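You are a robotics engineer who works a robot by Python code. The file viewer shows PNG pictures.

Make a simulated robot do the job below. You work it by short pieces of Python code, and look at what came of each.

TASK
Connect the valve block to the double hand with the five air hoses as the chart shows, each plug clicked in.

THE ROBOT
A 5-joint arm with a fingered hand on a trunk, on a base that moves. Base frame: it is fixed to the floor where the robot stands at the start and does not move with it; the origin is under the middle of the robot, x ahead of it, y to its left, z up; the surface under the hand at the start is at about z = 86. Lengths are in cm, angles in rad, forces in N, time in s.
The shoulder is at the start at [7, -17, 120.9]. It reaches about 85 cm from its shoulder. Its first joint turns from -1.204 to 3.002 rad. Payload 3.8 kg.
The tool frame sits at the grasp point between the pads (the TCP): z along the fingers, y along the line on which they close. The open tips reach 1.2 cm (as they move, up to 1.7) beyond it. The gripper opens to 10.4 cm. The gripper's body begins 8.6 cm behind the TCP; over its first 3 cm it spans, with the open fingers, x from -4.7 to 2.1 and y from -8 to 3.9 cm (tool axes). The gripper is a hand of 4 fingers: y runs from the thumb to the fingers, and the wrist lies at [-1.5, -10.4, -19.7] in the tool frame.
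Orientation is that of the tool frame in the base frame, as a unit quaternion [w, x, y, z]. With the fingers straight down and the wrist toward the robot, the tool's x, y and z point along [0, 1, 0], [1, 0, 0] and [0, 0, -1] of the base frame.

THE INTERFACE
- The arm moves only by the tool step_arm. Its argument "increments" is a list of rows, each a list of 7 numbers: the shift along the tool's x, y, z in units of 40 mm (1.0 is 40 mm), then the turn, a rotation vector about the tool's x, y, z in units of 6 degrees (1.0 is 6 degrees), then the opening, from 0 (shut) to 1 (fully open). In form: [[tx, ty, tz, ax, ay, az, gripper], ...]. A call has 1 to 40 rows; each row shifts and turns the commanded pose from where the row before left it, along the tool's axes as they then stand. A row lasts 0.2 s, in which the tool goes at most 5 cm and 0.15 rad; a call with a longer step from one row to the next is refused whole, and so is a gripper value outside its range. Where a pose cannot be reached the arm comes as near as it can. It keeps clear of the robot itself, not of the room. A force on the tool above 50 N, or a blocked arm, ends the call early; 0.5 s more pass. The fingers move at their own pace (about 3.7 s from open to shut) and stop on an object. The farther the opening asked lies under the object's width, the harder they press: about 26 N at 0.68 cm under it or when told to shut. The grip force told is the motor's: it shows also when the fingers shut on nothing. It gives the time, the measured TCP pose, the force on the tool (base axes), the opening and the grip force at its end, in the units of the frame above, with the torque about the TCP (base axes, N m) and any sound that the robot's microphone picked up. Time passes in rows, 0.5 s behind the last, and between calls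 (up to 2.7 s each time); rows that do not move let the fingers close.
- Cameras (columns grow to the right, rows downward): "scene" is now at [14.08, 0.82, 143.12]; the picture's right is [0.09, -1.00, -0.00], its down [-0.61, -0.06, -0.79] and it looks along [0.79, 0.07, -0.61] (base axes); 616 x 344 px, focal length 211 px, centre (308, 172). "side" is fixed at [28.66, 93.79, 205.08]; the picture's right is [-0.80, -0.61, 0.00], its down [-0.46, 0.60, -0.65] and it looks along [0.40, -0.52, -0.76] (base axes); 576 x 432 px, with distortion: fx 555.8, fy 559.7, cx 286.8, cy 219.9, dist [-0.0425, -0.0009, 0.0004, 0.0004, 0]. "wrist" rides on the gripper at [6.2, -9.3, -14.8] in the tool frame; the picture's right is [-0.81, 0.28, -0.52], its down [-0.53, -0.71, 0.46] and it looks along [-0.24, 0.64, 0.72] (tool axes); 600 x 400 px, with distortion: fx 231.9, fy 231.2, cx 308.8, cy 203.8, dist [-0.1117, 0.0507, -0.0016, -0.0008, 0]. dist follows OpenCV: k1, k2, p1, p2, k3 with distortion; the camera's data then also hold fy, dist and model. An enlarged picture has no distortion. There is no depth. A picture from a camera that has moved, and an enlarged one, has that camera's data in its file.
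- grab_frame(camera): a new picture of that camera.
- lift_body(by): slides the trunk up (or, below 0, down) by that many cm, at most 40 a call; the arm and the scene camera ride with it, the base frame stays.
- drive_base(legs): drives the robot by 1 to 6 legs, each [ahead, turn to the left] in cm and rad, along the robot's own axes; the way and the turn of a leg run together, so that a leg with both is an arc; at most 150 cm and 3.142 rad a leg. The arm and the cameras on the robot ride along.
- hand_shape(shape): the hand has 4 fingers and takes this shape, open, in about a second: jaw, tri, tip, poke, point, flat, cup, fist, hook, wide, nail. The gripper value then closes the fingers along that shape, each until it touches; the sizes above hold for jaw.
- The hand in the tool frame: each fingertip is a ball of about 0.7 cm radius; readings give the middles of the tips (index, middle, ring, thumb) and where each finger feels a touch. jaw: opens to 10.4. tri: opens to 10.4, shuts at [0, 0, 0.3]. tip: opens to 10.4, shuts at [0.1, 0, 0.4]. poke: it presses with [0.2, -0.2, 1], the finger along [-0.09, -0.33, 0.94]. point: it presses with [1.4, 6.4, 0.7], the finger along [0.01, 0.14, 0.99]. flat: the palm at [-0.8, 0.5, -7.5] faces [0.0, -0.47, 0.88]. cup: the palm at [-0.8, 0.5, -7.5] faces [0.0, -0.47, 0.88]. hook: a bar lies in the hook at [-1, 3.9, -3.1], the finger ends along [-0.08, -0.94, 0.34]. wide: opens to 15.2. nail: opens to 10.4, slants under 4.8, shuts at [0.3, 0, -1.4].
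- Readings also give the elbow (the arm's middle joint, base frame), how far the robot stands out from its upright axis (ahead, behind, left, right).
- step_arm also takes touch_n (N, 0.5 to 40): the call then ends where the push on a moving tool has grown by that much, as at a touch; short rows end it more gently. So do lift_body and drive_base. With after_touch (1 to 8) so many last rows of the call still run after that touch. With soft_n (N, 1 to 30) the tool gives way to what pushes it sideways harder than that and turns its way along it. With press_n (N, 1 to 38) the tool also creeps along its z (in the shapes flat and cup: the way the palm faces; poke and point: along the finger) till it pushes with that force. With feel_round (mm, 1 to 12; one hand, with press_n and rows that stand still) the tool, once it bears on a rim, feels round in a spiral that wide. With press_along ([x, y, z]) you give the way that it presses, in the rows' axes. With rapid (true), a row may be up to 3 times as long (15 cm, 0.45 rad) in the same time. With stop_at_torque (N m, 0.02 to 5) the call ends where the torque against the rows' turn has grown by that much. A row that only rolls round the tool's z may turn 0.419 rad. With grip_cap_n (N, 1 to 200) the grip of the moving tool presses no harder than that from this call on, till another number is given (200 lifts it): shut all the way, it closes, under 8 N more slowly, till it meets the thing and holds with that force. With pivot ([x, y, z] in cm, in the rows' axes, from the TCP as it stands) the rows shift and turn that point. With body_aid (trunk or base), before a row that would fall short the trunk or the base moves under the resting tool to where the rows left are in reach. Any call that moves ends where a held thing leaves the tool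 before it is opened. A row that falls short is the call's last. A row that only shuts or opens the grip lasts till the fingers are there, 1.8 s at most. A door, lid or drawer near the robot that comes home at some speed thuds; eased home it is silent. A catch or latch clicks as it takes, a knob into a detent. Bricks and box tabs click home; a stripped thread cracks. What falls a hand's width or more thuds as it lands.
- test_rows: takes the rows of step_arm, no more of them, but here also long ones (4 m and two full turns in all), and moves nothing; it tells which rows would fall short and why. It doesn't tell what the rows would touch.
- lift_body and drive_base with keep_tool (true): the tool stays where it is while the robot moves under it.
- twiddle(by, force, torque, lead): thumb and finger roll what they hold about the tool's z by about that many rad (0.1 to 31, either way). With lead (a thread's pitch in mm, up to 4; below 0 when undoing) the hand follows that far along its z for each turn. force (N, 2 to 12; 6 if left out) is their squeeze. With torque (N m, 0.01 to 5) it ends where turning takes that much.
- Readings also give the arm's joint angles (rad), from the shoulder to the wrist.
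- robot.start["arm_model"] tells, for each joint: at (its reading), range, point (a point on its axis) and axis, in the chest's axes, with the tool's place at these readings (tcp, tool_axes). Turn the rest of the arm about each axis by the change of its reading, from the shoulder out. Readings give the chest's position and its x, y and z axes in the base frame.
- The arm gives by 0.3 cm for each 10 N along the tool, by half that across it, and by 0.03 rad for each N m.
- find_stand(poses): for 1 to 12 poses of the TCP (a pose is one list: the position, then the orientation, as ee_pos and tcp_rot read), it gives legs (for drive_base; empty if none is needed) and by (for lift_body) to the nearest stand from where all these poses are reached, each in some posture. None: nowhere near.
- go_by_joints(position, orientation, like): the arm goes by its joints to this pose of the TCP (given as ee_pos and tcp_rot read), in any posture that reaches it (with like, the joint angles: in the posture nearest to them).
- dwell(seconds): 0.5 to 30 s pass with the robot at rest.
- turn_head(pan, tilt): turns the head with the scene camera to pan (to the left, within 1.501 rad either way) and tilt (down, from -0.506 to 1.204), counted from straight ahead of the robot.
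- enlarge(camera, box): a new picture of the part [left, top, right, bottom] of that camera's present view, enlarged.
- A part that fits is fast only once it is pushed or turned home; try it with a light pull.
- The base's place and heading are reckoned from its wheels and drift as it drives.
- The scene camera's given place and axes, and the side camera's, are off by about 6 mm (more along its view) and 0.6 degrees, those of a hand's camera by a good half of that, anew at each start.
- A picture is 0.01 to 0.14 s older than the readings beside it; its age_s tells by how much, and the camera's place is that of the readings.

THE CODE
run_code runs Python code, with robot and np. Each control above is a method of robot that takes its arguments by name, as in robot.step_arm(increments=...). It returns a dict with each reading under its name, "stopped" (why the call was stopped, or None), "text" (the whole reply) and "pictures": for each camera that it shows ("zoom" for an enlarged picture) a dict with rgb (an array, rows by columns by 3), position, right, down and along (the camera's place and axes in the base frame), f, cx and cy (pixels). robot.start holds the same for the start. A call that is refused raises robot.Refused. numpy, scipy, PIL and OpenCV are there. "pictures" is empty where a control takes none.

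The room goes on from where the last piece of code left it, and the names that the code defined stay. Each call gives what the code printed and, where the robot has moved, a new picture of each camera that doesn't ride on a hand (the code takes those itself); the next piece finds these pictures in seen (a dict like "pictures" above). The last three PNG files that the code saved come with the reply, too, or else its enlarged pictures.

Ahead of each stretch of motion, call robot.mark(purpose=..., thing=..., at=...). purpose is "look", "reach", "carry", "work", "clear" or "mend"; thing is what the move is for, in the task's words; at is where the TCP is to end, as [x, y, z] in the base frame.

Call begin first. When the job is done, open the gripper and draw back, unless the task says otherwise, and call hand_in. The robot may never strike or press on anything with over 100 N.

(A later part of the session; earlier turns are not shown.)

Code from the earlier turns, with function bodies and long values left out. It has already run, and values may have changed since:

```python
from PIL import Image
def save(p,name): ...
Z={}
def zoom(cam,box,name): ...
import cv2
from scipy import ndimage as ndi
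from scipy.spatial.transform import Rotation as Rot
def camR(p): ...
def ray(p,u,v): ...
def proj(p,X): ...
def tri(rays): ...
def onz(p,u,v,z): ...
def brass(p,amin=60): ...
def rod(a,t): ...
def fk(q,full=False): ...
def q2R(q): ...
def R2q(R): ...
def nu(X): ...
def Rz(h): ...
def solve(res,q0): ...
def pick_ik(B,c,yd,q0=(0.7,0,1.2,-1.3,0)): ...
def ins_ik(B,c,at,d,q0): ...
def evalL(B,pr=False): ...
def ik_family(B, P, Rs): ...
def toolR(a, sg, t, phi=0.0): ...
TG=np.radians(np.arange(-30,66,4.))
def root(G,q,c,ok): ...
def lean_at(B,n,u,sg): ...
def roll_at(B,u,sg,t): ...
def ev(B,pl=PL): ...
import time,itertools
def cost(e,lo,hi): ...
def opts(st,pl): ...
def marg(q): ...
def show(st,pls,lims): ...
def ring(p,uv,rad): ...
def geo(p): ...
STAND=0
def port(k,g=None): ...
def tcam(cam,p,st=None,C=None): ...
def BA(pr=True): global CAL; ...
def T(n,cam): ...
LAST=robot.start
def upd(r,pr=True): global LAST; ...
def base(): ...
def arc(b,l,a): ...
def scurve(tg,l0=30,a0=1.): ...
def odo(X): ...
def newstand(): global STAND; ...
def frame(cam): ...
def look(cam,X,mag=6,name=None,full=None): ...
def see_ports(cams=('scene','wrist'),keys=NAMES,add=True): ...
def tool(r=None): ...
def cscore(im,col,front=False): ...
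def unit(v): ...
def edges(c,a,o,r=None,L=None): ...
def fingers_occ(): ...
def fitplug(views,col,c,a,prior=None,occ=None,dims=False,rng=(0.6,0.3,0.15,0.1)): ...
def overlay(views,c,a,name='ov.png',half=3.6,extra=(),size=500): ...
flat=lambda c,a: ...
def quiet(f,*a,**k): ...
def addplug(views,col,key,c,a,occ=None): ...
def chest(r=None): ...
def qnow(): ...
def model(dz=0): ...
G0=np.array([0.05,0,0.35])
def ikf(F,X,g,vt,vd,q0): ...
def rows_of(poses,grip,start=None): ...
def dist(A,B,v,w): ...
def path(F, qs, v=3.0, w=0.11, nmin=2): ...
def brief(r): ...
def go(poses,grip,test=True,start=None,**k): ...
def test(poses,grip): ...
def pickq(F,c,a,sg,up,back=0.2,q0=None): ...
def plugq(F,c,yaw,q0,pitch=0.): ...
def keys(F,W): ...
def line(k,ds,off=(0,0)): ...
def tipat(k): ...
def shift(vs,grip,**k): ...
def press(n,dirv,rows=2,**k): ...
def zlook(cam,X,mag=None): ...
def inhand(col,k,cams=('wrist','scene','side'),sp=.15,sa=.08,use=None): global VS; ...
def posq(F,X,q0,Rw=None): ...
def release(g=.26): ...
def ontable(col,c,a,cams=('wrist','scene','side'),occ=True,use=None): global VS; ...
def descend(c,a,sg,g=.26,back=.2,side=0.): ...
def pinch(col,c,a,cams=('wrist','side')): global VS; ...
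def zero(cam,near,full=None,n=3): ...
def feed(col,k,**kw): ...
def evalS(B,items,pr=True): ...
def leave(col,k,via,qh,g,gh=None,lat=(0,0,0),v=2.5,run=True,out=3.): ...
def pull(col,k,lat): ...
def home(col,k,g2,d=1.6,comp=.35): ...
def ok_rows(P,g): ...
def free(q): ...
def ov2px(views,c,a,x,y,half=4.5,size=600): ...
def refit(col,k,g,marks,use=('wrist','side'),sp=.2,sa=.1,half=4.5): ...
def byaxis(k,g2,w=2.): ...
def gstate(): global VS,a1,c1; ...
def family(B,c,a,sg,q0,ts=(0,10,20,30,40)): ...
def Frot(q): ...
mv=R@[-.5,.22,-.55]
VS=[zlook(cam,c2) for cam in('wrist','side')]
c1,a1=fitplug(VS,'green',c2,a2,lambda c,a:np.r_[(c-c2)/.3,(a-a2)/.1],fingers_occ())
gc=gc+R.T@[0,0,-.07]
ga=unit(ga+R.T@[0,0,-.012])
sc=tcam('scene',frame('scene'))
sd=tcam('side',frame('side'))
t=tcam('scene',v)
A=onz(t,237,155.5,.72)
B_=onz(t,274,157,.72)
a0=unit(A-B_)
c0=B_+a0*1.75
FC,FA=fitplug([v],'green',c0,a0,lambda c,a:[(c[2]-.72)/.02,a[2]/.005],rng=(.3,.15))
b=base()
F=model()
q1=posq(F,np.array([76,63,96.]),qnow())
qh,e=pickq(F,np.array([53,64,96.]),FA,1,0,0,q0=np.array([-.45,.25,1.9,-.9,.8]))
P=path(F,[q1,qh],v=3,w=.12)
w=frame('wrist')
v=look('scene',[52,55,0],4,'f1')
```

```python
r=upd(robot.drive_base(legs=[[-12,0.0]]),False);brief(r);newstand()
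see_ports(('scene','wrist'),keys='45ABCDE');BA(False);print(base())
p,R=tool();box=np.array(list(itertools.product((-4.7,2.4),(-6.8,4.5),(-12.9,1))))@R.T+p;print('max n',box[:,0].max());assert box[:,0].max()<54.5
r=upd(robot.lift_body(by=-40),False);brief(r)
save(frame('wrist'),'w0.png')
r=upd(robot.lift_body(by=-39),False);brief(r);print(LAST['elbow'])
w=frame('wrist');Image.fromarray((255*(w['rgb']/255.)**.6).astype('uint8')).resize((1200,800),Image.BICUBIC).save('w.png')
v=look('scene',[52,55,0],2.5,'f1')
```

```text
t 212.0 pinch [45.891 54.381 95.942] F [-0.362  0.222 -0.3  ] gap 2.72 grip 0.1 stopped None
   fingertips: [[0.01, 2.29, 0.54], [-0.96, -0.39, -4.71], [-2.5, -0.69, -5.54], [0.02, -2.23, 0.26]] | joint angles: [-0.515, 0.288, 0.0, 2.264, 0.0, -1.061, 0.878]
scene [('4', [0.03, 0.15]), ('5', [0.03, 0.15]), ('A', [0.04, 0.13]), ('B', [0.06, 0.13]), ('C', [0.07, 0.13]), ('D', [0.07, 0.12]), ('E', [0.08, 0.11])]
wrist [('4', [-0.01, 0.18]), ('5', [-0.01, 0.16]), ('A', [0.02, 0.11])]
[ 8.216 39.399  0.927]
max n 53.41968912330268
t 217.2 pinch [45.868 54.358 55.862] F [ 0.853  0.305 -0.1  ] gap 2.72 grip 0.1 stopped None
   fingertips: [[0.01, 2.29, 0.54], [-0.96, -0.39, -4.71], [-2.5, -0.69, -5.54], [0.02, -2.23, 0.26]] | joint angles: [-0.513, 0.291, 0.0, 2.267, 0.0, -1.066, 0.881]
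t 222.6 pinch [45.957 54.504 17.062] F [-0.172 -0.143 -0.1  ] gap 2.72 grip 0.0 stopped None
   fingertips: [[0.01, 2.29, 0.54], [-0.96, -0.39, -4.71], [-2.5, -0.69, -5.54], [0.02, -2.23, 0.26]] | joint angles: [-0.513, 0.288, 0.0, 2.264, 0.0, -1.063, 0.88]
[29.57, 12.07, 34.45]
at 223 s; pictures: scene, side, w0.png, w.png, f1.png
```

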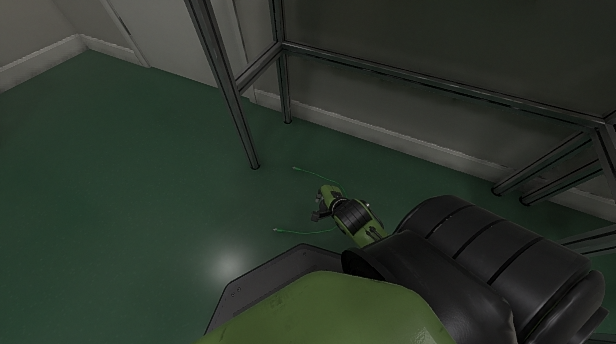

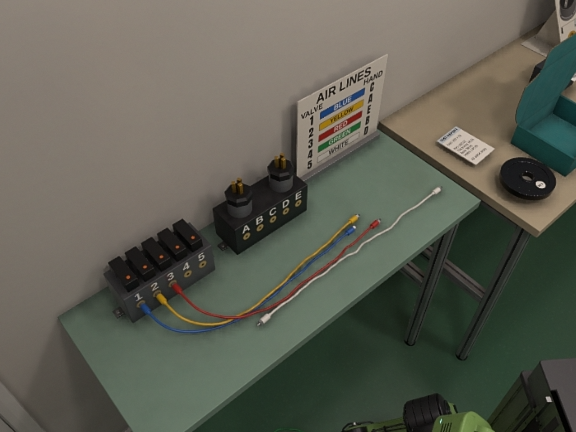

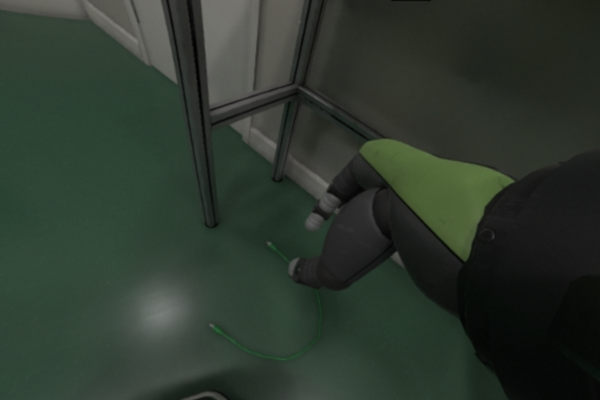

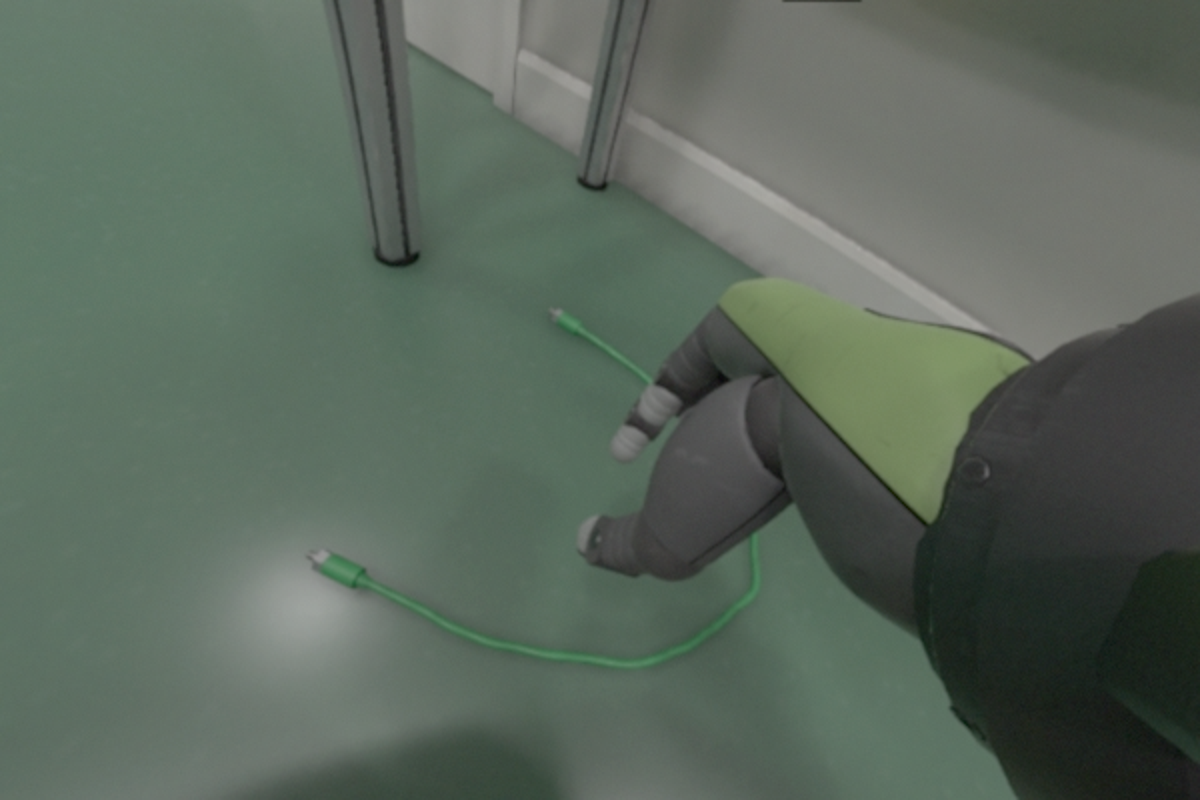

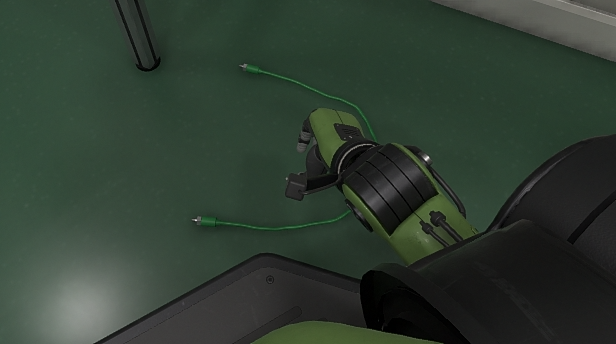

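```python
def onfloor(c0,a0,occ=None):
    global VS
    VS=[look('wrist',c0,4),look('scene',c0)];r=fitplug(VS,'green',c0,a0,lambda c,a:[(c[2]-.72)/.1,a[2]/.005],occ);overlay(VS,*r,half=4.5,size=600);return r
t=tcam('wrist',frame('wrist'));F=model();FL=[]
for tp,bt in(((550,311),(585,333)),((307,552),(370,583))):
    A=onz(t,tp[0]/2,tp[1]/2,.72);B_=onz(t,bt[0]/2,bt[1]/2,.72);a0=unit(A-B_);c,a=onfloor(B_+a0*1.75,a0);FL.append((c,a));Image.open('ov.png').save('ov%d.png'%len(FL))
    q,e=pickq(F,c,a,1,.2);print(q,e,'lean',np.degrees(np.arcsin((F(q)[1].T@a)[2])))
```

```text
green c [65.621 71.491  0.978] a [-0.204  0.979 -0.   ] r,L 0.725 2.330 [('wrist', 12, 0.009), ('scene', 12, 0.009)]
[ 0.368  0.175  0.75  -0.394  0.859] 2.0829906908831868e-14 lean 23.1451337153246
green c [38.176 65.494  0.716] a [-0.284  0.959  0.   ] r,L 0.725 2.330 [('wrist', 12, 0.002), ('scene', 12, 0.002)]
[-0.351 -0.1    1.457 -0.221  0.791] 7.17900074608054e-11 lean 37.85632621653605
at 228 s; pictures: ov1.png, ov.png, ov2.png
```

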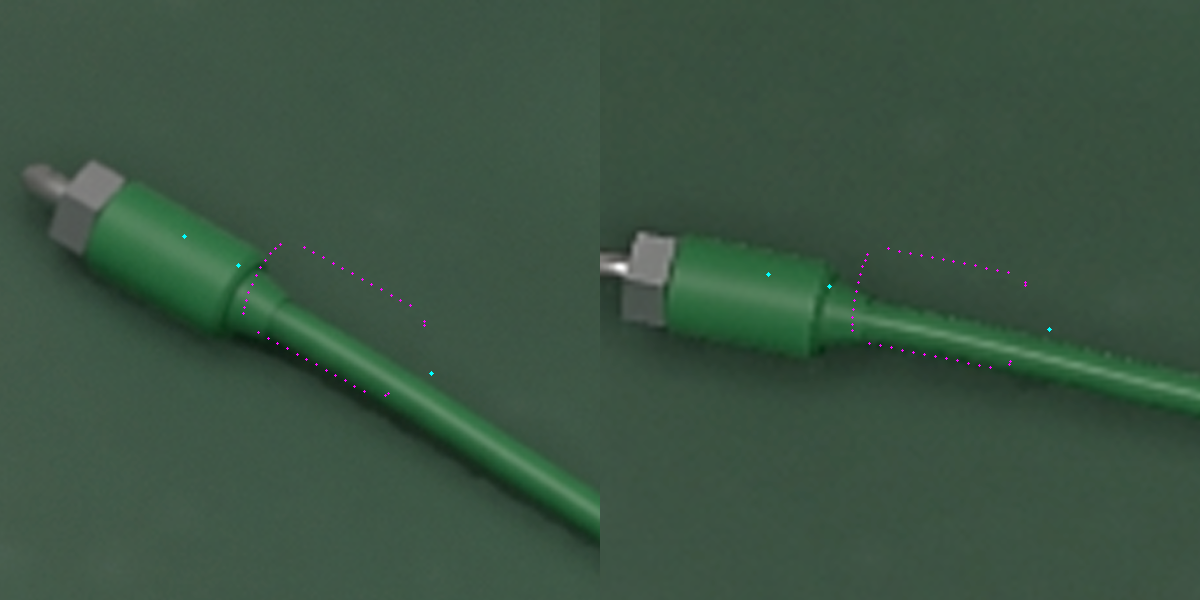

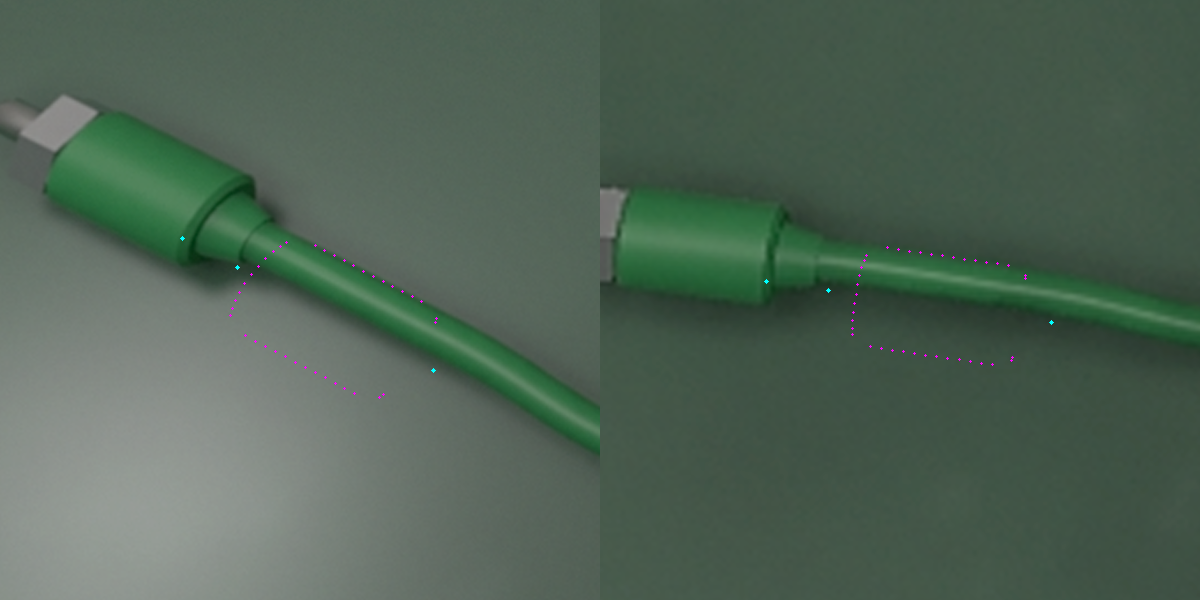

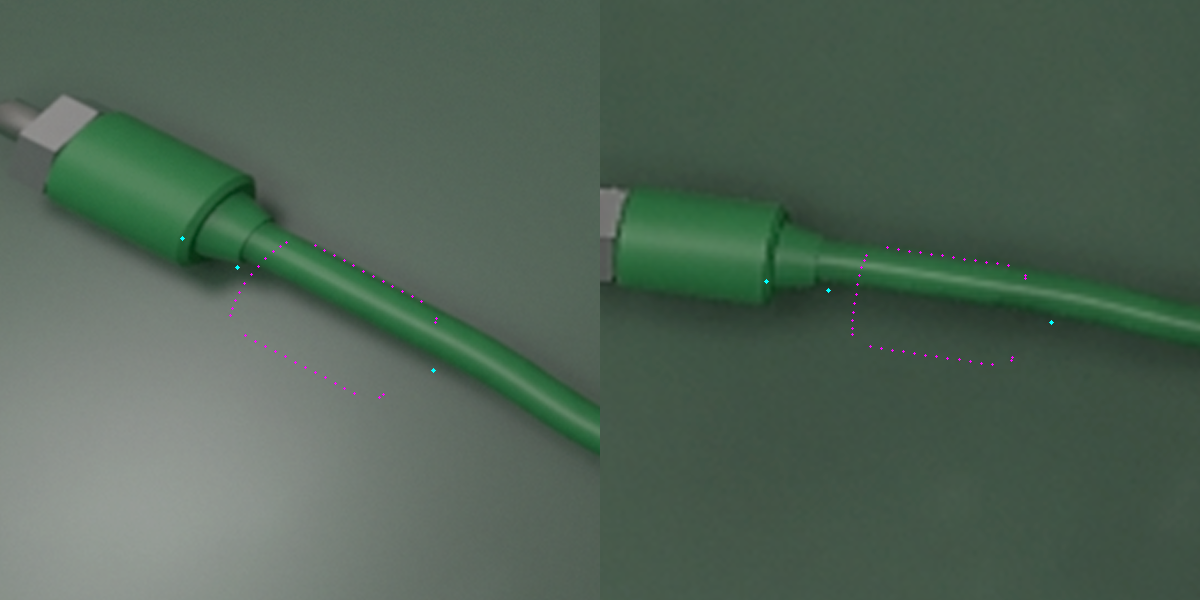

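```python
def findgreen(p,z,near):
    t=tcam(p['cam'],p,p['st']);im=ndi.gaussian_filter(np.asarray(p['rgb']).astype(float),(.7,.7,0));R,G,B=im[...,0],im[...,1],im[...,2]
    k=t['f']/((near-t['position'])@t['along']);s=(G-R)/(R+G+B+60);m=(s>np.median(s)+.055)&(B>R*.9)
    d=int(round(.95*k))|1;o=cv2.morphologyEx(m.astype('uint8'),cv2.MORPH_OPEN,cv2.getStructuringElement(cv2.MORPH_ELLIPSE,(d,d)));lab,n=ndi.label(o);best=None
    for i in range(1,n+1):
        y,x=np.nonzero(lab==i)
        if not 1.5<len(x)/k/k<7: continue
        c=onz(t,x.mean()+.5,y.mean()+.5,z);yy,xx=np.nonzero(m);rr=np.hypot(xx-x.mean(),yy-y.mean())/k;sel=(rr>2)&(rr<3)
        if sel.sum()<5: continue
        a=unit(c-onz(t,xx[sel].mean()+.5,yy[sel].mean()+.5,z))
        if best is None or np.linalg.norm(c-near)<np.linalg.norm(best[0]-near): best=(c,a)
    return best
FS=frame('scene')
def track(c,cam='scene',mag=4,occ=None):
    global VS
    v=look(cam,c,mag,full=FS if cam=='scene' else None);VS=[v];b_=findgreen(v,.72,c)
    if b_ is None: return None
    return quiet(fitplug,[v],'green',*b_,lambda c,a:[(c[2]-.72)/.01,a[2]/.005],occ,rng=(.3,.12))
for i in range(3):
    r=upd(robot.dwell(seconds=.5),False)
    FL=[track(c) for c,a in FL];print(r['clock'],FL)
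overlay(VS,*FL[1]);F=model()
for c,a in FL:
    q,e=pickq(F,c,a,1,.2);print(q,e,'lean',np.degrees(np.arcsin((F(q)[1].T@a)[2])))
```

```text
231.3 [(array([62.324, 76.744,  0.72 ]), array([-0.253,  0.967, -0.   ])), (array([37.606, 71.718,  0.72 ]), array([-0.255,  0.967, -0.   ]))]
232.3 [(array([61.814, 77.248,  0.72 ]), array([-0.297,  0.955, -0.   ])), (array([37.681, 72.396,  0.72 ]), array([-0.256,  0.967, -0.   ]))]
233.3 [(array([61.282, 77.765,  0.72 ]), array([-0.287,  0.958, -0.   ])), (array([37.75 , 73.087,  0.72 ]), array([-0.233,  0.972, -0.   ]))]
[ 0.468  0.075  0.573 -0.271  0.786] 5.5062717874628726e-11 lean 26.36440040842978
[-0.186 -0.176  1.209 -0.032  0.857] 9.249651309868623e-11 lean 47.18515985408341
at 234 s; pictures: scene, side, ov.png
```

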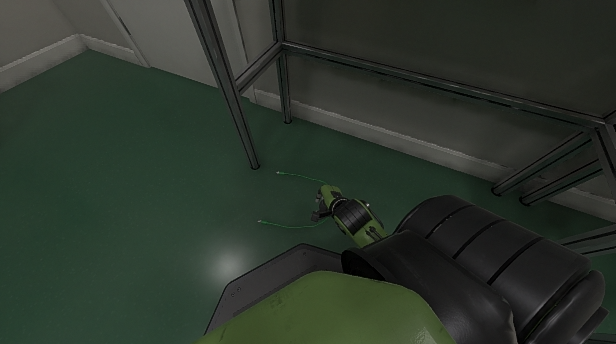

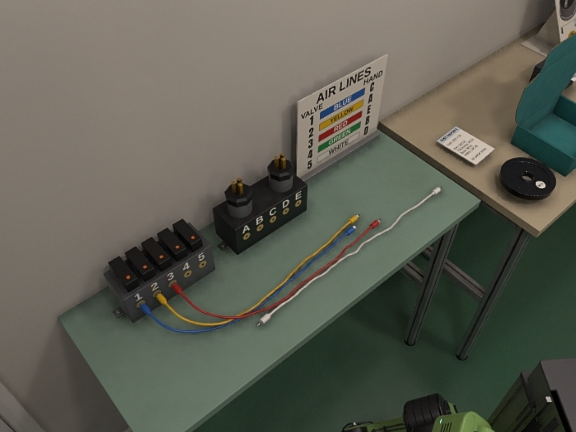

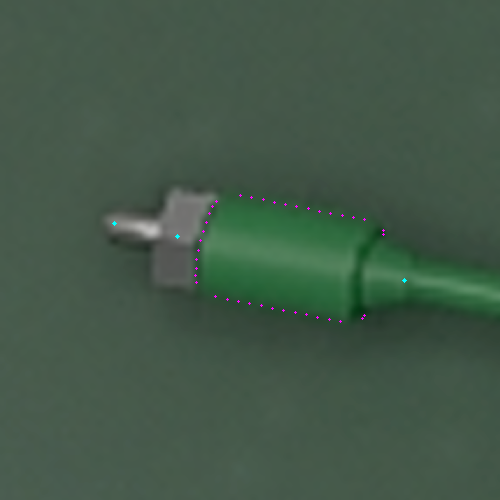

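```python
def track2(c,a,cam,mag):
    global VS
    v=look(cam,c,mag);VS=[v];t=tcam(cam,v);im=ndi.gaussian_filter(np.asarray(v['rgb']).astype(float),(.7,.7,0));R,G,B=im[...,0],im[...,1],im[...,2]
    k=t['f']/((c-t['position'])@t['along']);m=((G-R)/(R+G+B+60)>.165)&(B>R*.9);d=int(round(.8*k))|1
    lab,n=ndi.label(cv2.morphologyEx(m.astype('uint8'),cv2.MORPH_OPEN,cv2.getStructuringElement(cv2.MORPH_ELLIPSE,(d,d))))
    cs=[onz(t,x+.5,y+.5,.72) for y,x in ndi.center_of_mass(m,lab,range(1,n+1))];c0=min(cs,key=lambda x:np.linalg.norm(x-c))
    return fitplug([v],'green',c0,a,lambda cc,aa:[(cc[2]-.72)/.01,aa[2]/.005],fingers_occ() if cam=='wrist' else None,rng=(.5,.25,.12))
r=upd(robot.lift_body(by=-7.5),False);brief(r);t1=r['clock']
c,a=track2(FL[0][0]+np.array([-.3,.55,0])*(t1-233.3),FL[0][1],'scene',4);vel=(c-FL[0][0])/(t1-233.3);print(vel)
F=model();qh,e=pickq(F,c+vel*3.2,a,1,2.2,2.0,q0=np.array([.3,.1,1.,-.5,.8]));print(qh,e);assert e<.3
r=go(path(F,[qh],v=3.5,w=.12),.42);t2=r['clock']
c2,a=track2(c+vel*(t2-t1),a,'wrist',2.5);vel=(c2-c)/(t2-t1);c=c2;print(vel);overlay(VS,c,a,'ov1.png')
F=model();p,R=tool();X0=p+R@G0;X1=c+vel*2.3-a*.3;qe=pickq(F,X1,a,1,0,0)[0];Re=F(qe)[1];P=[];q=qnow()
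for w,h in((.15,1.9),(.35,1.55),(.55,1.2),(.72,.9),(.85,.65),(.93,.45),(.97,.3),(1,.15),(1,0),(1,-.15)):
    Rw=R@Rot.from_rotvec(w*Rot.from_matrix(R.T@Re).as_rotvec()).as_matrix();X=X0+(X1-X0)*w;X[2]=.72+h;q=posq(F,X,q,Rw);P.append(F(q))
r=go(P,.38,touch_n=2.5);t3=r['clock']
c2,a=track2(c+vel*(t3-t2),a,'wrist',3);vel=(c2-c)/(t3-t2);c=c2;print(vel);overlay(VS,c,a,'ov2.png')
p,R=tool();mv=(c+vel*1.3-a*.25-(p+R@G0))*[1,1,0];print('mv',mv,'a in tool',R.T@a);assert np.linalg.norm(mv)<3
r=shift([mv*w+[0,0,-.05] for w in(.2,.5,.75,.9,1,1,1)],0.)
p,R=tool();c0=p+R@[.1,0,.6];VS=[look('wrist',c0,3.5)]
c1,a1=fitplug(VS,'green',c0,a,lambda cc,aa:[(cc[2]-.75)/.03,aa[2]/.01],fingers_occ());gc,ga=R.T@(c1-p),R.T@a1;print(gc,ga);overlay(VS,c1,a1);
```

```text
t 237.4 pinch [45.89  54.354 14.072] F [0.13 0.75 1.  ] gap 2.72 grip 0.0 stopped None
   fingertips: [[0.01, 2.29, 0.54], [-0.96, -0.39, -4.71], [-2.5, -0.69, -5.54], [0.02, -2.23, 0.26]] | joint angles: [-0.513, 0.29, 0.0, 2.262, 0.0, -1.061, 0.88] | out of reach, approached as far as the arm can: row 1 (row 1: the arm would meet the robot's body; short by 4.7 cm and 0.0 rad)
green c [58.904 79.822  0.72 ] a [-0.374  0.927 -0.   ] r,L 0.725 2.330 [('scene', 39, 0.019)]
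[-0.58   0.502 -0.   ]
[ 0.338  0.029  1.001 -0.58   0.692] 6.988607683308858e-10
t 238.7 pinch [46.125 54.749 13.972] F [ 0.709  0.476 -0.9  ] gap 4.11 grip 0.1 stopped None
   fingertips: [[-0.1, 2.97, 0.49], [-0.96, -0.39, -4.71], [-2.5, -0.69, -5.54], [0.02, -2.81, 0.37]] | joint angles: [-0.501, 0.279, 0.0, 2.253, 0.0, -1.063, 0.869] | out of reach, approached as far as the arm can: row 1 (row 1: the arm would meet the robot's body; short by 0.7 cm and 0.017 rad) | joints allow a turn about the tool's z of: [0.0, 0.0]
   rows 11 err [-11.687 -24.789  11.072] [-0.111 -0.048  0.002]
green c [58.169 80.2    0.719] a [-0.404  0.915 -0.   ] r,L 0.716 2.330 [('wrist', 39, 0.016)]
[-0.566  0.291 -0.001]
Traceback (most recent call last):
  File "code85", line 17, in <module>
    r=go(P,.38,touch_n=2.5);t3=r['clock']
  File "code18", line 49, in go
    r=upd(robot.step_arm(increments=rows,**k),False);brief(r);p,R=tool()
          ~~~~~~~~~~~~~~^^^^^^^^^^^^^^^^^^^^^
Refused: row 1 steps farther than a row can; nothing moved
at 239 s; pictures: scene, side, ov1.png
```

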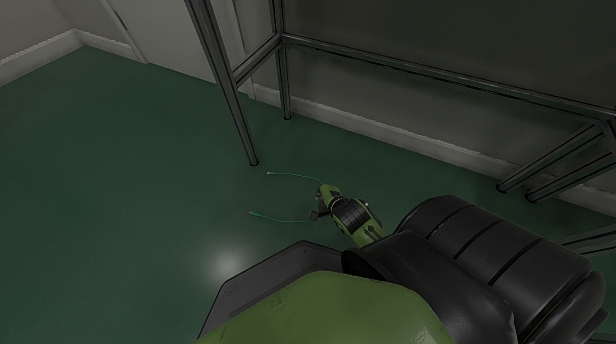

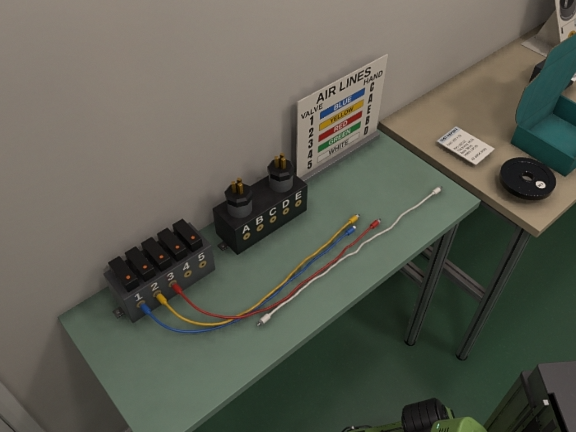

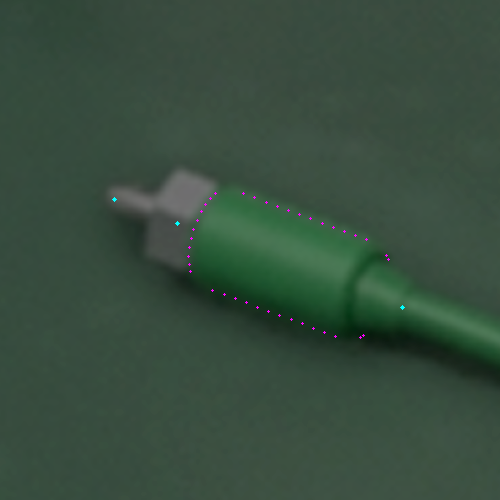

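```python
c_prev,a_prev,t_prev=np.array([58.169,80.2,.72]),unit([-.404,.915,0]),238.7
r=upd(robot.lift_body(by=6),False)
r=upd(robot.drive_base(legs=[[11,0.14]]),False);brief(r);t1=r['clock'];print(base())
def catch(c,a,vel,t1):
    global gc,ga,VS
    F=model();qh,e=pickq(F,c+vel*3.0,a,1,2.2,2.0,q0=np.array([.3,.1,1.,-.5,.8]));print(qh,e,'lean',np.degrees(np.arcsin((F(qh)[1].T@a)[2])));assert e<.3
    P=path(F,[qh],v=3.5,w=.12);assert ok_rows(P,.42)
    r=go(P,.42);t2=r['clock']
    c2,a=track2(c+vel*(t2-t1),a,'wrist',2.5);vel=(c2-c)/(t2-t1);c=c2;print(vel);overlay(VS,c,a,'ov1.png')
    F=model();p,R=tool();X0=p+R@G0;X1=c+vel*2.3-a*.3;qe=pickq(F,X1,a,1,0,0)[0];Re=F(qe)[1];P=[];q=qnow()
    for w,h in((.15,1.9),(.35,1.55),(.55,1.2),(.72,.9),(.85,.65),(.93,.45),(.97,.3),(1,.15),(1,0),(1,-.15)):
        Rw=R@Rot.from_rotvec(w*Rot.from_matrix(R.T@Re).as_rotvec()).as_matrix();X=X0+(X1-X0)*w;X[2]=.72+h;q=posq(F,X,q,Rw);P.append(F(q))
    r=go(P,.38,touch_n=2.5);t3=r['clock']
    c2,a=track2(c+vel*(t3-t2),a,'wrist',3);vel=(c2-c)/(t3-t2);c=c2;print(vel);overlay(VS,c,a,'ov2.png')
    p,R=tool();mv=(c+vel*1.3-a*.25-(p+R@G0))*[1,1,0];print('mv',mv,'a in tool',R.T@a);assert np.linalg.norm(mv)<3
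    r=shift([mv*w+[0,0,-.05] for w in(.2,.5,.75,.9,1,1,1)],0.)
    p,R=tool();c0=p+R@[.1,0,.6];VS=[look('wrist',c0,3.5)]
    c1,a1=fitplug(VS,'green',c0,a,lambda cc,aa:[(cc[2]-.75)/.03,aa[2]/.01],fingers_occ());gc,ga=R.T@(c1-p),R.T@a1;print(gc,ga);overlay(VS,c1,a1)
c,a=track2(c_prev+np.array([-.45,.45,0])*(t1-t_prev),a_prev,'scene',4);vel=(c-c_prev)/(t1-t_prev);print(vel)
catch(c,a,vel,t1)
```

```text
t 244.9 pinch [49.645 69.033 20.003] F [ 0.338 -0.125 -1.1  ] gap 4.24 grip 0.0 stopped None
   fingertips: [[0.06, 2.89, 0.37], [-0.96, -0.39, -4.71], [-2.5, -0.69, -5.54], [0.01, -3.02, 0.2]] | joint angles: [-0.503, 0.281, 0.0, 2.253, 0.0, -1.058, 0.878]
[14.487 48.542  1.062]
green c [54.632 82.833  0.72 ] a [-0.508  0.861 -0.   ] r,L 0.725 2.330 [('scene', 39, 0.012)]
[-0.57   0.425  0.   ]
[-0.015  0.076  1.252 -0.509  0.69 ] 5.1635259706120014e-14 lean 21.283936434243568
would fall short: row 6, 7, 8, 9 (row 6: the arm would meet the robot's body; short by 2.4 cm and 0.0 rad; the last pose is in reach with the trunk moved by 5.0 cm; with body_aid the robot looks for a place from which the rows are in reach)
Traceback (most recent call last):
  File "code86", line 21, in <module>
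    catch(c,a,vel,t1)
    ~~~~~^^^^^^^^^^^^
  File "code86", line 8, in catch
    P=path(F,[qh],v=3.5,w=.12);assert ok_rows(P,.42)
                                      ~~~~~~~^^^^^^^
AssertionError
at 246 s; pictures: scene, side, 1214_zoom.png
```

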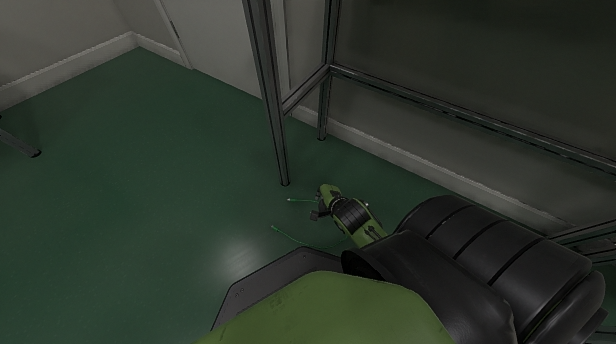

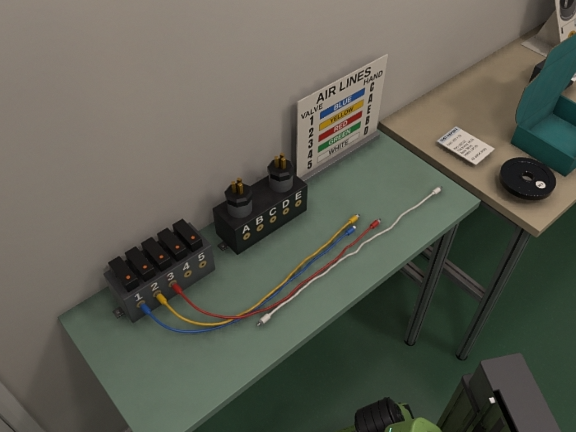

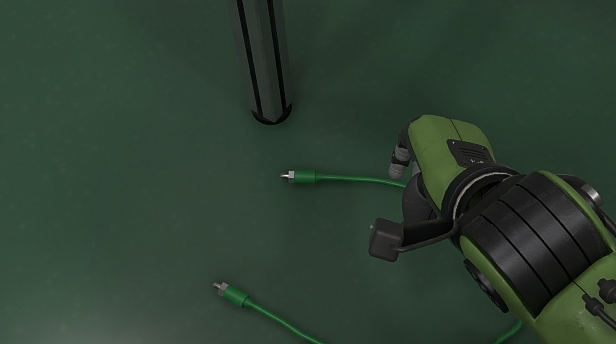

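```python
c_prev,a_prev,t_prev=c,a,t1
r=upd(robot.lift_body(by=5),False);t1=r['clock']
c,a=track2(c_prev+vel*(t1-t_prev),a_prev,'scene',4);vel=(c-c_prev)/(t1-t_prev);print(vel)
catch(c,a,vel,t1)
```

```text
green c [51.49  84.299  0.72 ] a [-0.587  0.81  -0.001] r,L 0.726 2.330 [('scene', 39, 0.024)]
[-0.655  0.305  0.   ]
[ 0.073  0.017  0.961 -0.318  0.56 ] 1.679551750495223e-14 lean 19.56374853919295
would fall short: row 9, 10 (row 9: the arm would meet the robot's body; short by 2.1 cm and 0.017 rad; another posture of the arm reaches the last pose; with body_aid the robot looks for a place from which the rows are in reach)
Traceback (most recent call last):
  File "code87", line 5, in <module>
    catch(c,a,vel,t1)
    ~~~~~^^^^^^^^^^^^
  File "code86", line 8, in catch
    P=path(F,[qh],v=3.5,w=.12);assert ok_rows(P,.42)
                                      ~~~~~~~^^^^^^^
AssertionError
at 251 s; pictures: scene, side, 1219_zoom.png
```

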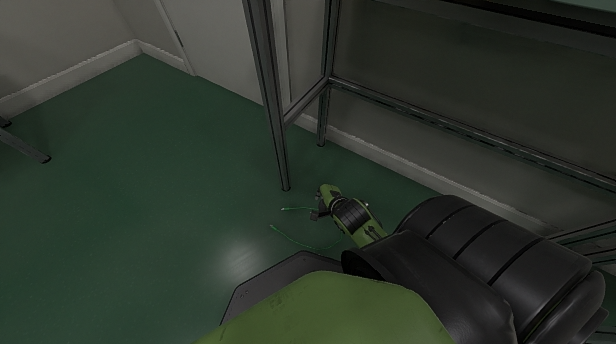

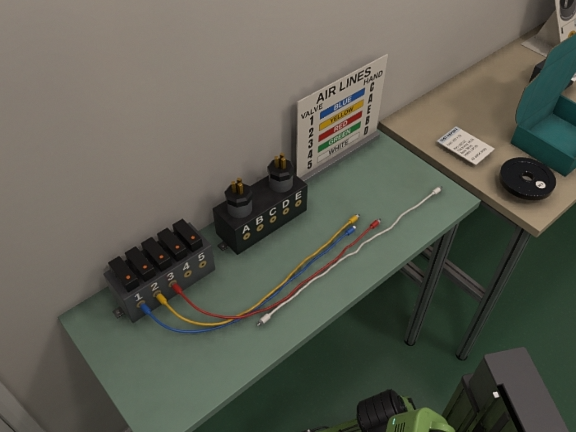

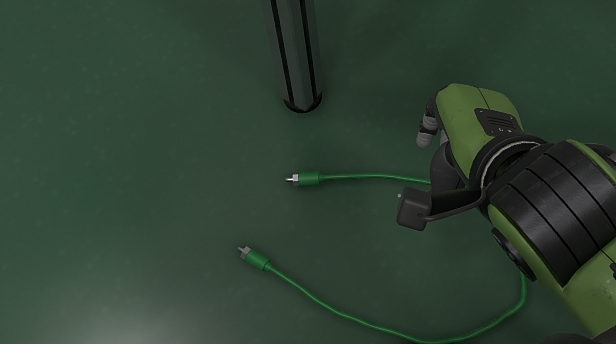

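```python
t=tcam('scene',VS[0]);A=onz(t,237,247,.72);B_=onz(t,271,268,.72);an=unit(A-B_);cn,an=fitplug(VS,'green',B_+an*1.75,an,lambda cc,aa:[(cc[2]-.72)/.01,aa[2]/.005],rng=(.3,.12))
r=upd(robot.dwell(seconds=.5),False);t2=r['clock']
c2,a2=track2(c+vel*(t2-t1),a,'scene',4);cn2,an2=track2(cn,an,'scene',4)
TR=[(c2,a2,(c2-c)/(t2-t1)),(cn2,an2,(cn2-cn)/(t2-t1))];print(t2,TR);b=base()
def clear_base(q,z):
    pts=fk(q,True)[2];S=np.array([pts[2]+(pts[3]-pts[2])*w for w in np.linspace(0,1,20)])+[0,0,z];d=np.maximum(0,np.abs(S)-[27.2,30.9,24]);return np.linalg.norm(d,axis=1).min()
for cc,aa,vv in TR:
    out=[]
    for d,dh in itertools.product(range(-24,-3,2),(-.3,-.2,-.1,0,.1,.2,.35)):
        bb=arc(b,d,dh);q,e,R=pick_ik((*bb,67),cc+vv*12+[0,0,.5],np.cross([0,0,-1.],aa),(.4,0,.7,-.3,.7))
        if e<.1 and .55<q[2]<.8: out.append((d,dh,*q,np.degrees(np.arcsin((R.T@aa)[2])),clear_base(q,67)))
    print(np.array(out).round(2))
```

```text
green c [40.669 83.465  0.72 ] a [-0.013  1.     0.   ] r,L 0.725 2.330 [('scene', 39, 0.013)]
green c [53.372 86.064  0.72 ] a [-0.463  0.886 -0.   ] r,L 0.725 2.330 [('scene', 39, 0.016)]
green c [40.752 84.137  0.72 ] a [0.015 1.    0.   ] r,L 0.725 2.330 [('scene', 39, 0.012)]
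252.0 [(array([53.372, 86.064,  0.72 ]), array([-0.463,  0.886, -0.   ]), array([ 0.818,  0.768, -0.   ])), (array([40.752, 84.137,  0.72 ]), array([0.015, 1.   , 0.   ]), array([ 0.036,  0.292, -0.   ]))]
[]
[]
at 253 s; pictures: scene, side, 1224_zoom.png, 1226_zoom.png
```

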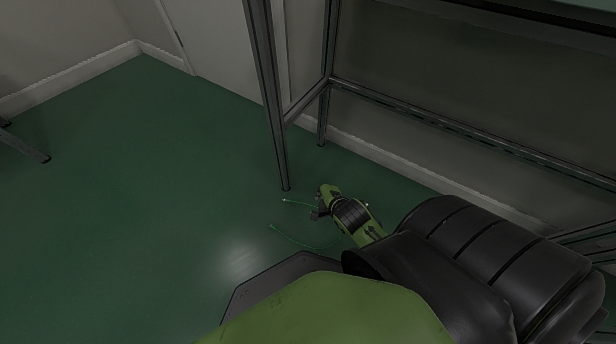

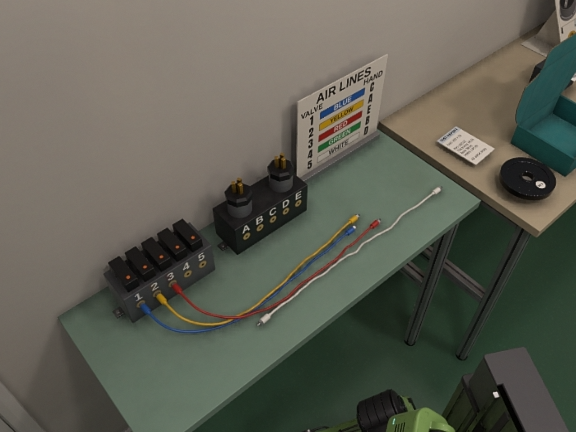

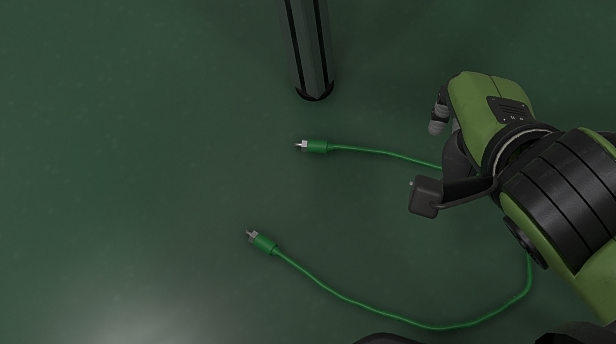

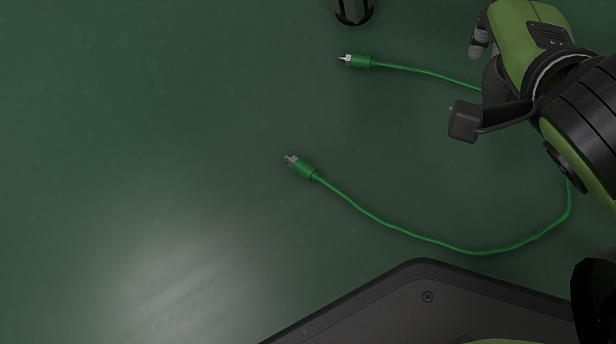

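```python
cc=np.array([41.3,88.0,1.2]);aa=unit([.03,1,0]);out=[];RPn=np.array([toolR(aa,1,t) for t in TG])
for n_,u_,h in itertools.product(np.arange(-24,16,1.5),np.arange(30,90,1.5),np.arange(.3,1.25,.1)):
    t_,q=root(TG,*ik_family((n_,u_,h,68),cc[None],RPn))
    if q is None or not(.42<t_<.62 and .6<q[2]<.8 and q[1]>-.28): continue
    out.append((np.hypot(n_-b[0],u_-b[1]),n_,u_,h,np.degrees(t_),*q,clear_base(q,68)))
out=np.array(sorted(out));print(b);print(out[:25].round(2))
r=upd(robot.dwell(seconds=.5),False);t3=r['clock'];print(t3)
cn3,an3=track2(cn2,an2,'scene',4)
```

```text
[14.469 48.527  1.064]
[[ 25.79  -4.5   66.     0.3   34.11   0.24  -0.28   0.6   -0.03   0.48   1.73]
 [ 25.79  -4.5   66.     0.4   35.23   0.18  -0.21   0.72  -0.06   0.59   0.67]
 [ 25.79  -3.    67.5    0.3   32.88   0.14  -0.28   0.76  -0.1    0.45   0.  ]
 [ 26.83  -4.5   67.5    0.3   32.74   0.19  -0.26   0.7   -0.09   0.47   1.22]
 [ 26.83  -4.5   67.5    0.4   33.85   0.14  -0.2    0.8   -0.11   0.57   0.61]
 [ 26.91  -6.    66.     0.4   34.89   0.23  -0.2    0.65  -0.05   0.6    2.02]
 [ 27.91  -6.    67.5    0.3   32.57   0.25  -0.25   0.61  -0.07   0.49   2.52]
 [ 27.91  -6.    67.5    0.4   33.5    0.19  -0.19   0.74  -0.1    0.59   1.3 ]
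 [ 27.91  -4.5   69.     0.3   31.41   0.15  -0.25   0.77  -0.14   0.45   0.89]
 [ 28.95  -6.    69.     0.3   31.21   0.21  -0.24   0.7   -0.12   0.47   1.89]
 [ 29.03  -7.5   67.5    0.4   33.12   0.24  -0.17   0.66  -0.09   0.6    2.58]
 [ 29.03  -7.5   67.5    0.5   34.31   0.18  -0.11   0.77  -0.11   0.71   1.3 ]
 [ 29.26  -9.    66.     0.5   35.1    0.28  -0.11   0.61  -0.04   0.72   3.18]
 [ 30.03  -7.5   69.     0.3   30.98   0.27  -0.22   0.62  -0.1    0.49   3.27]
 [ 30.03  -7.5   69.     0.4   31.77   0.21  -0.16   0.74  -0.14   0.59   2.1 ]
 [ 30.03  -6.    70.5    0.3   29.88   0.17  -0.22   0.78  -0.17   0.46   1.46]
 [ 30.18  -9.    67.5    0.5   33.68   0.23  -0.09   0.7   -0.1    0.71   2.4 ]
 [ 30.18  -9.    67.5    0.6   35.25   0.17  -0.02   0.79  -0.1    0.84   0.98]
 [ 31.07  -7.5   70.5    0.3   29.63   0.23  -0.21   0.7   -0.15   0.47   2.77]
 [ 31.14  -9.    69.     0.4   31.33   0.26  -0.15   0.67  -0.12   0.59   3.28]
 [ 31.14  -9.    69.     0.5   32.32   0.2   -0.08   0.77  -0.15   0.71   1.9 ]
 [ 31.36 -10.5   67.5    0.5   33.03   0.29  -0.08   0.62  -0.08   0.72   3.85]
 [ 31.36 -10.5   67.5    0.6   34.3    0.22  -0.01   0.73  -0.1    0.83   2.04]
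 [ 32.15  -9.    70.5    0.3   29.35   0.29  -0.2    0.61  -0.13   0.48   4.09]
 [ 32.15  -9.    70.5    0.4   29.96   0.23  -0.13   0.74  -0.17   0.58   2.71]]
253.9
green c [39.08  84.065  0.72 ] a [-0.071  0.997  0.   ] r,L 0.725 2.330 [('scene', 39, 0.012)]
at 254 s; pictures: scene, side, 1230_zoom.png
```

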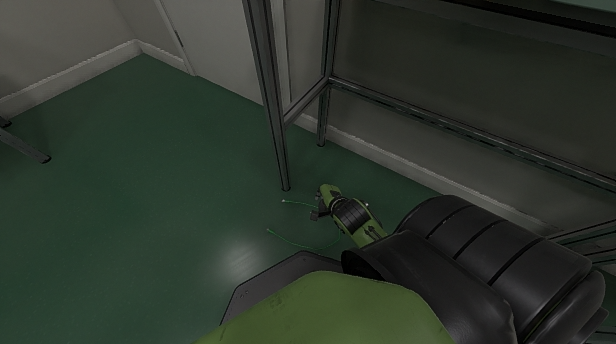

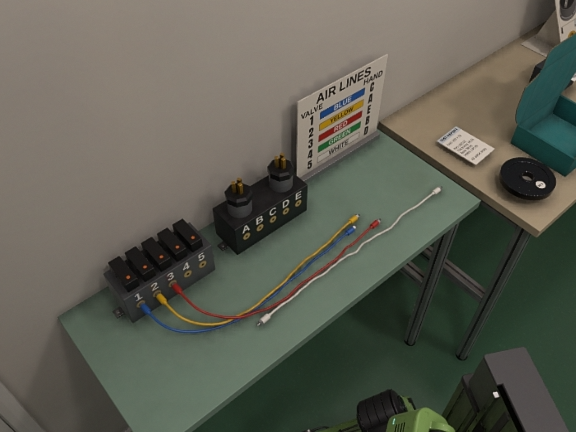

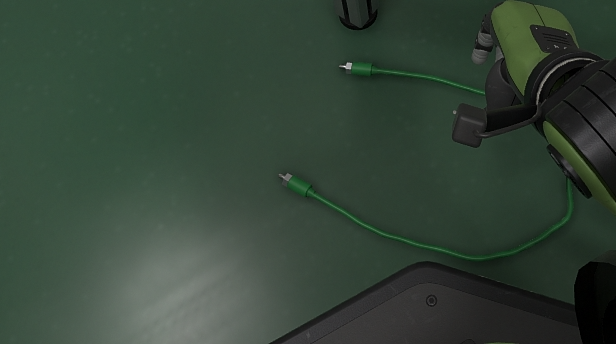

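```python
import re
F=model();zc=chest()[0][2];LIMS=[]
for q2,q4 in [(-.15,.4),(-.15,.8),(0,.4),(0,.7),(0,1.0),(.15,.4),(.15,.8),(.3,.5),(.3,.9)]:
    mk=lambda q1:np.array([q1,q2,q4,.75-q1-q4,.7]);q0=qnow();m=np.array([.3,.2,1.8,-1.2,.8])
    qs=[q0+(m-q0)*w for w in(.25,.5,.75,1)]+[m+(mk(.6)-m)*w for w in(.33,.66)]+[mk(x) for x in np.linspace(.6,-.3,31)]
    t=robot.test_rows(increments=rows_of([F(x) for x in qs],.26))['text'].split('\n')[0]
    if t.startswith('every'): print(q2,q4,'free');continue
    i=int(re.search(r'row (\d+)',t).group(1));q=(qs[i-1]+qs[i-2])/2;pts=fk(q,True)[2];LIMS.append(q)
    print(i,q.round(2),'elbow',(pts[2]+[0,0,zc]).round(1),'wrist',(pts[3]+[0,0,zc]).round(1),'%.1f'%clear_base(q,zc),t[t.find('('):][:45])
r=upd(robot.dwell(seconds=.5),False);t3=r['clock'];print(t3)
cn3,an3=track2(cn3,an3,'scene',4);c2,a2=track2(c2,a2,'scene',4)
```

```text
17 [ 0.32 -0.15  0.4   0.03  0.7 ] elbow [ 20.2 -11.9  41. ] wrist [36.5 -7.8 18. ] 4.1 (row 17: the arm would meet the robot's body;
22 [ 0.17 -0.15  0.8  -0.22  0.7 ] elbow [ 15.4 -11.9  39.4] wrist [37.  -8.6 21.1] 4.1 (row 22: the arm would meet the robot's body;
18 [0.29 0.   0.4  0.06 0.7 ] elbow [ 19.4 -16.9  40.3] wrist [ 35.  -17.   16.4] 2.4 (row 18: the arm would meet the robot's body;
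22 [ 0.17  0.    0.7  -0.12  0.7 ] elbow [ 15.5 -16.9  39. ] wrist [ 35.1 -17.   18.4] 2.0 (row 22: the arm would meet the robot's body;
26 [ 0.05  0.    1.   -0.3   0.7 ] elbow [ 11.5 -16.9  38.2] wrist [ 34.5 -17.   21.4] 2.2 (row 26: the arm would meet the robot's body;
22 [0.17 0.15 0.4  0.18 0.7 ] elbow [ 15.4 -22.   39.4] wrist [ 28.1 -26.1  14.2] 0.0 (row 22: the arm would meet the robot's body;
27 [ 0.02  0.15  0.8  -0.07  0.7 ] elbow [ 10.5 -22.   38.5] wrist [ 29.1 -25.3  17.1] 0.0 (row 27: the arm would meet the robot's body;
36 [-0.25  0.3   0.5   0.5   0.7 ] elbow [  1.7 -27.   39.9] wrist [  6.  -34.8  12.8] 0.6 (row 36: the arm would meet the robot's body;
0.3 0.9 free
255.3
green c [36.958 83.597  0.72 ] a [-0.193  0.981  0.   ] r,L 0.725 2.330 [('scene', 39, 0.011)]
green c [54.207 86.832  0.72 ] a [-0.419  0.908  0.   ] r,L 0.725 2.330 [('scene', 39, 0.018)]
at 256 s; pictures: scene, side, 1243_zoom.png, 1245_zoom.png
```

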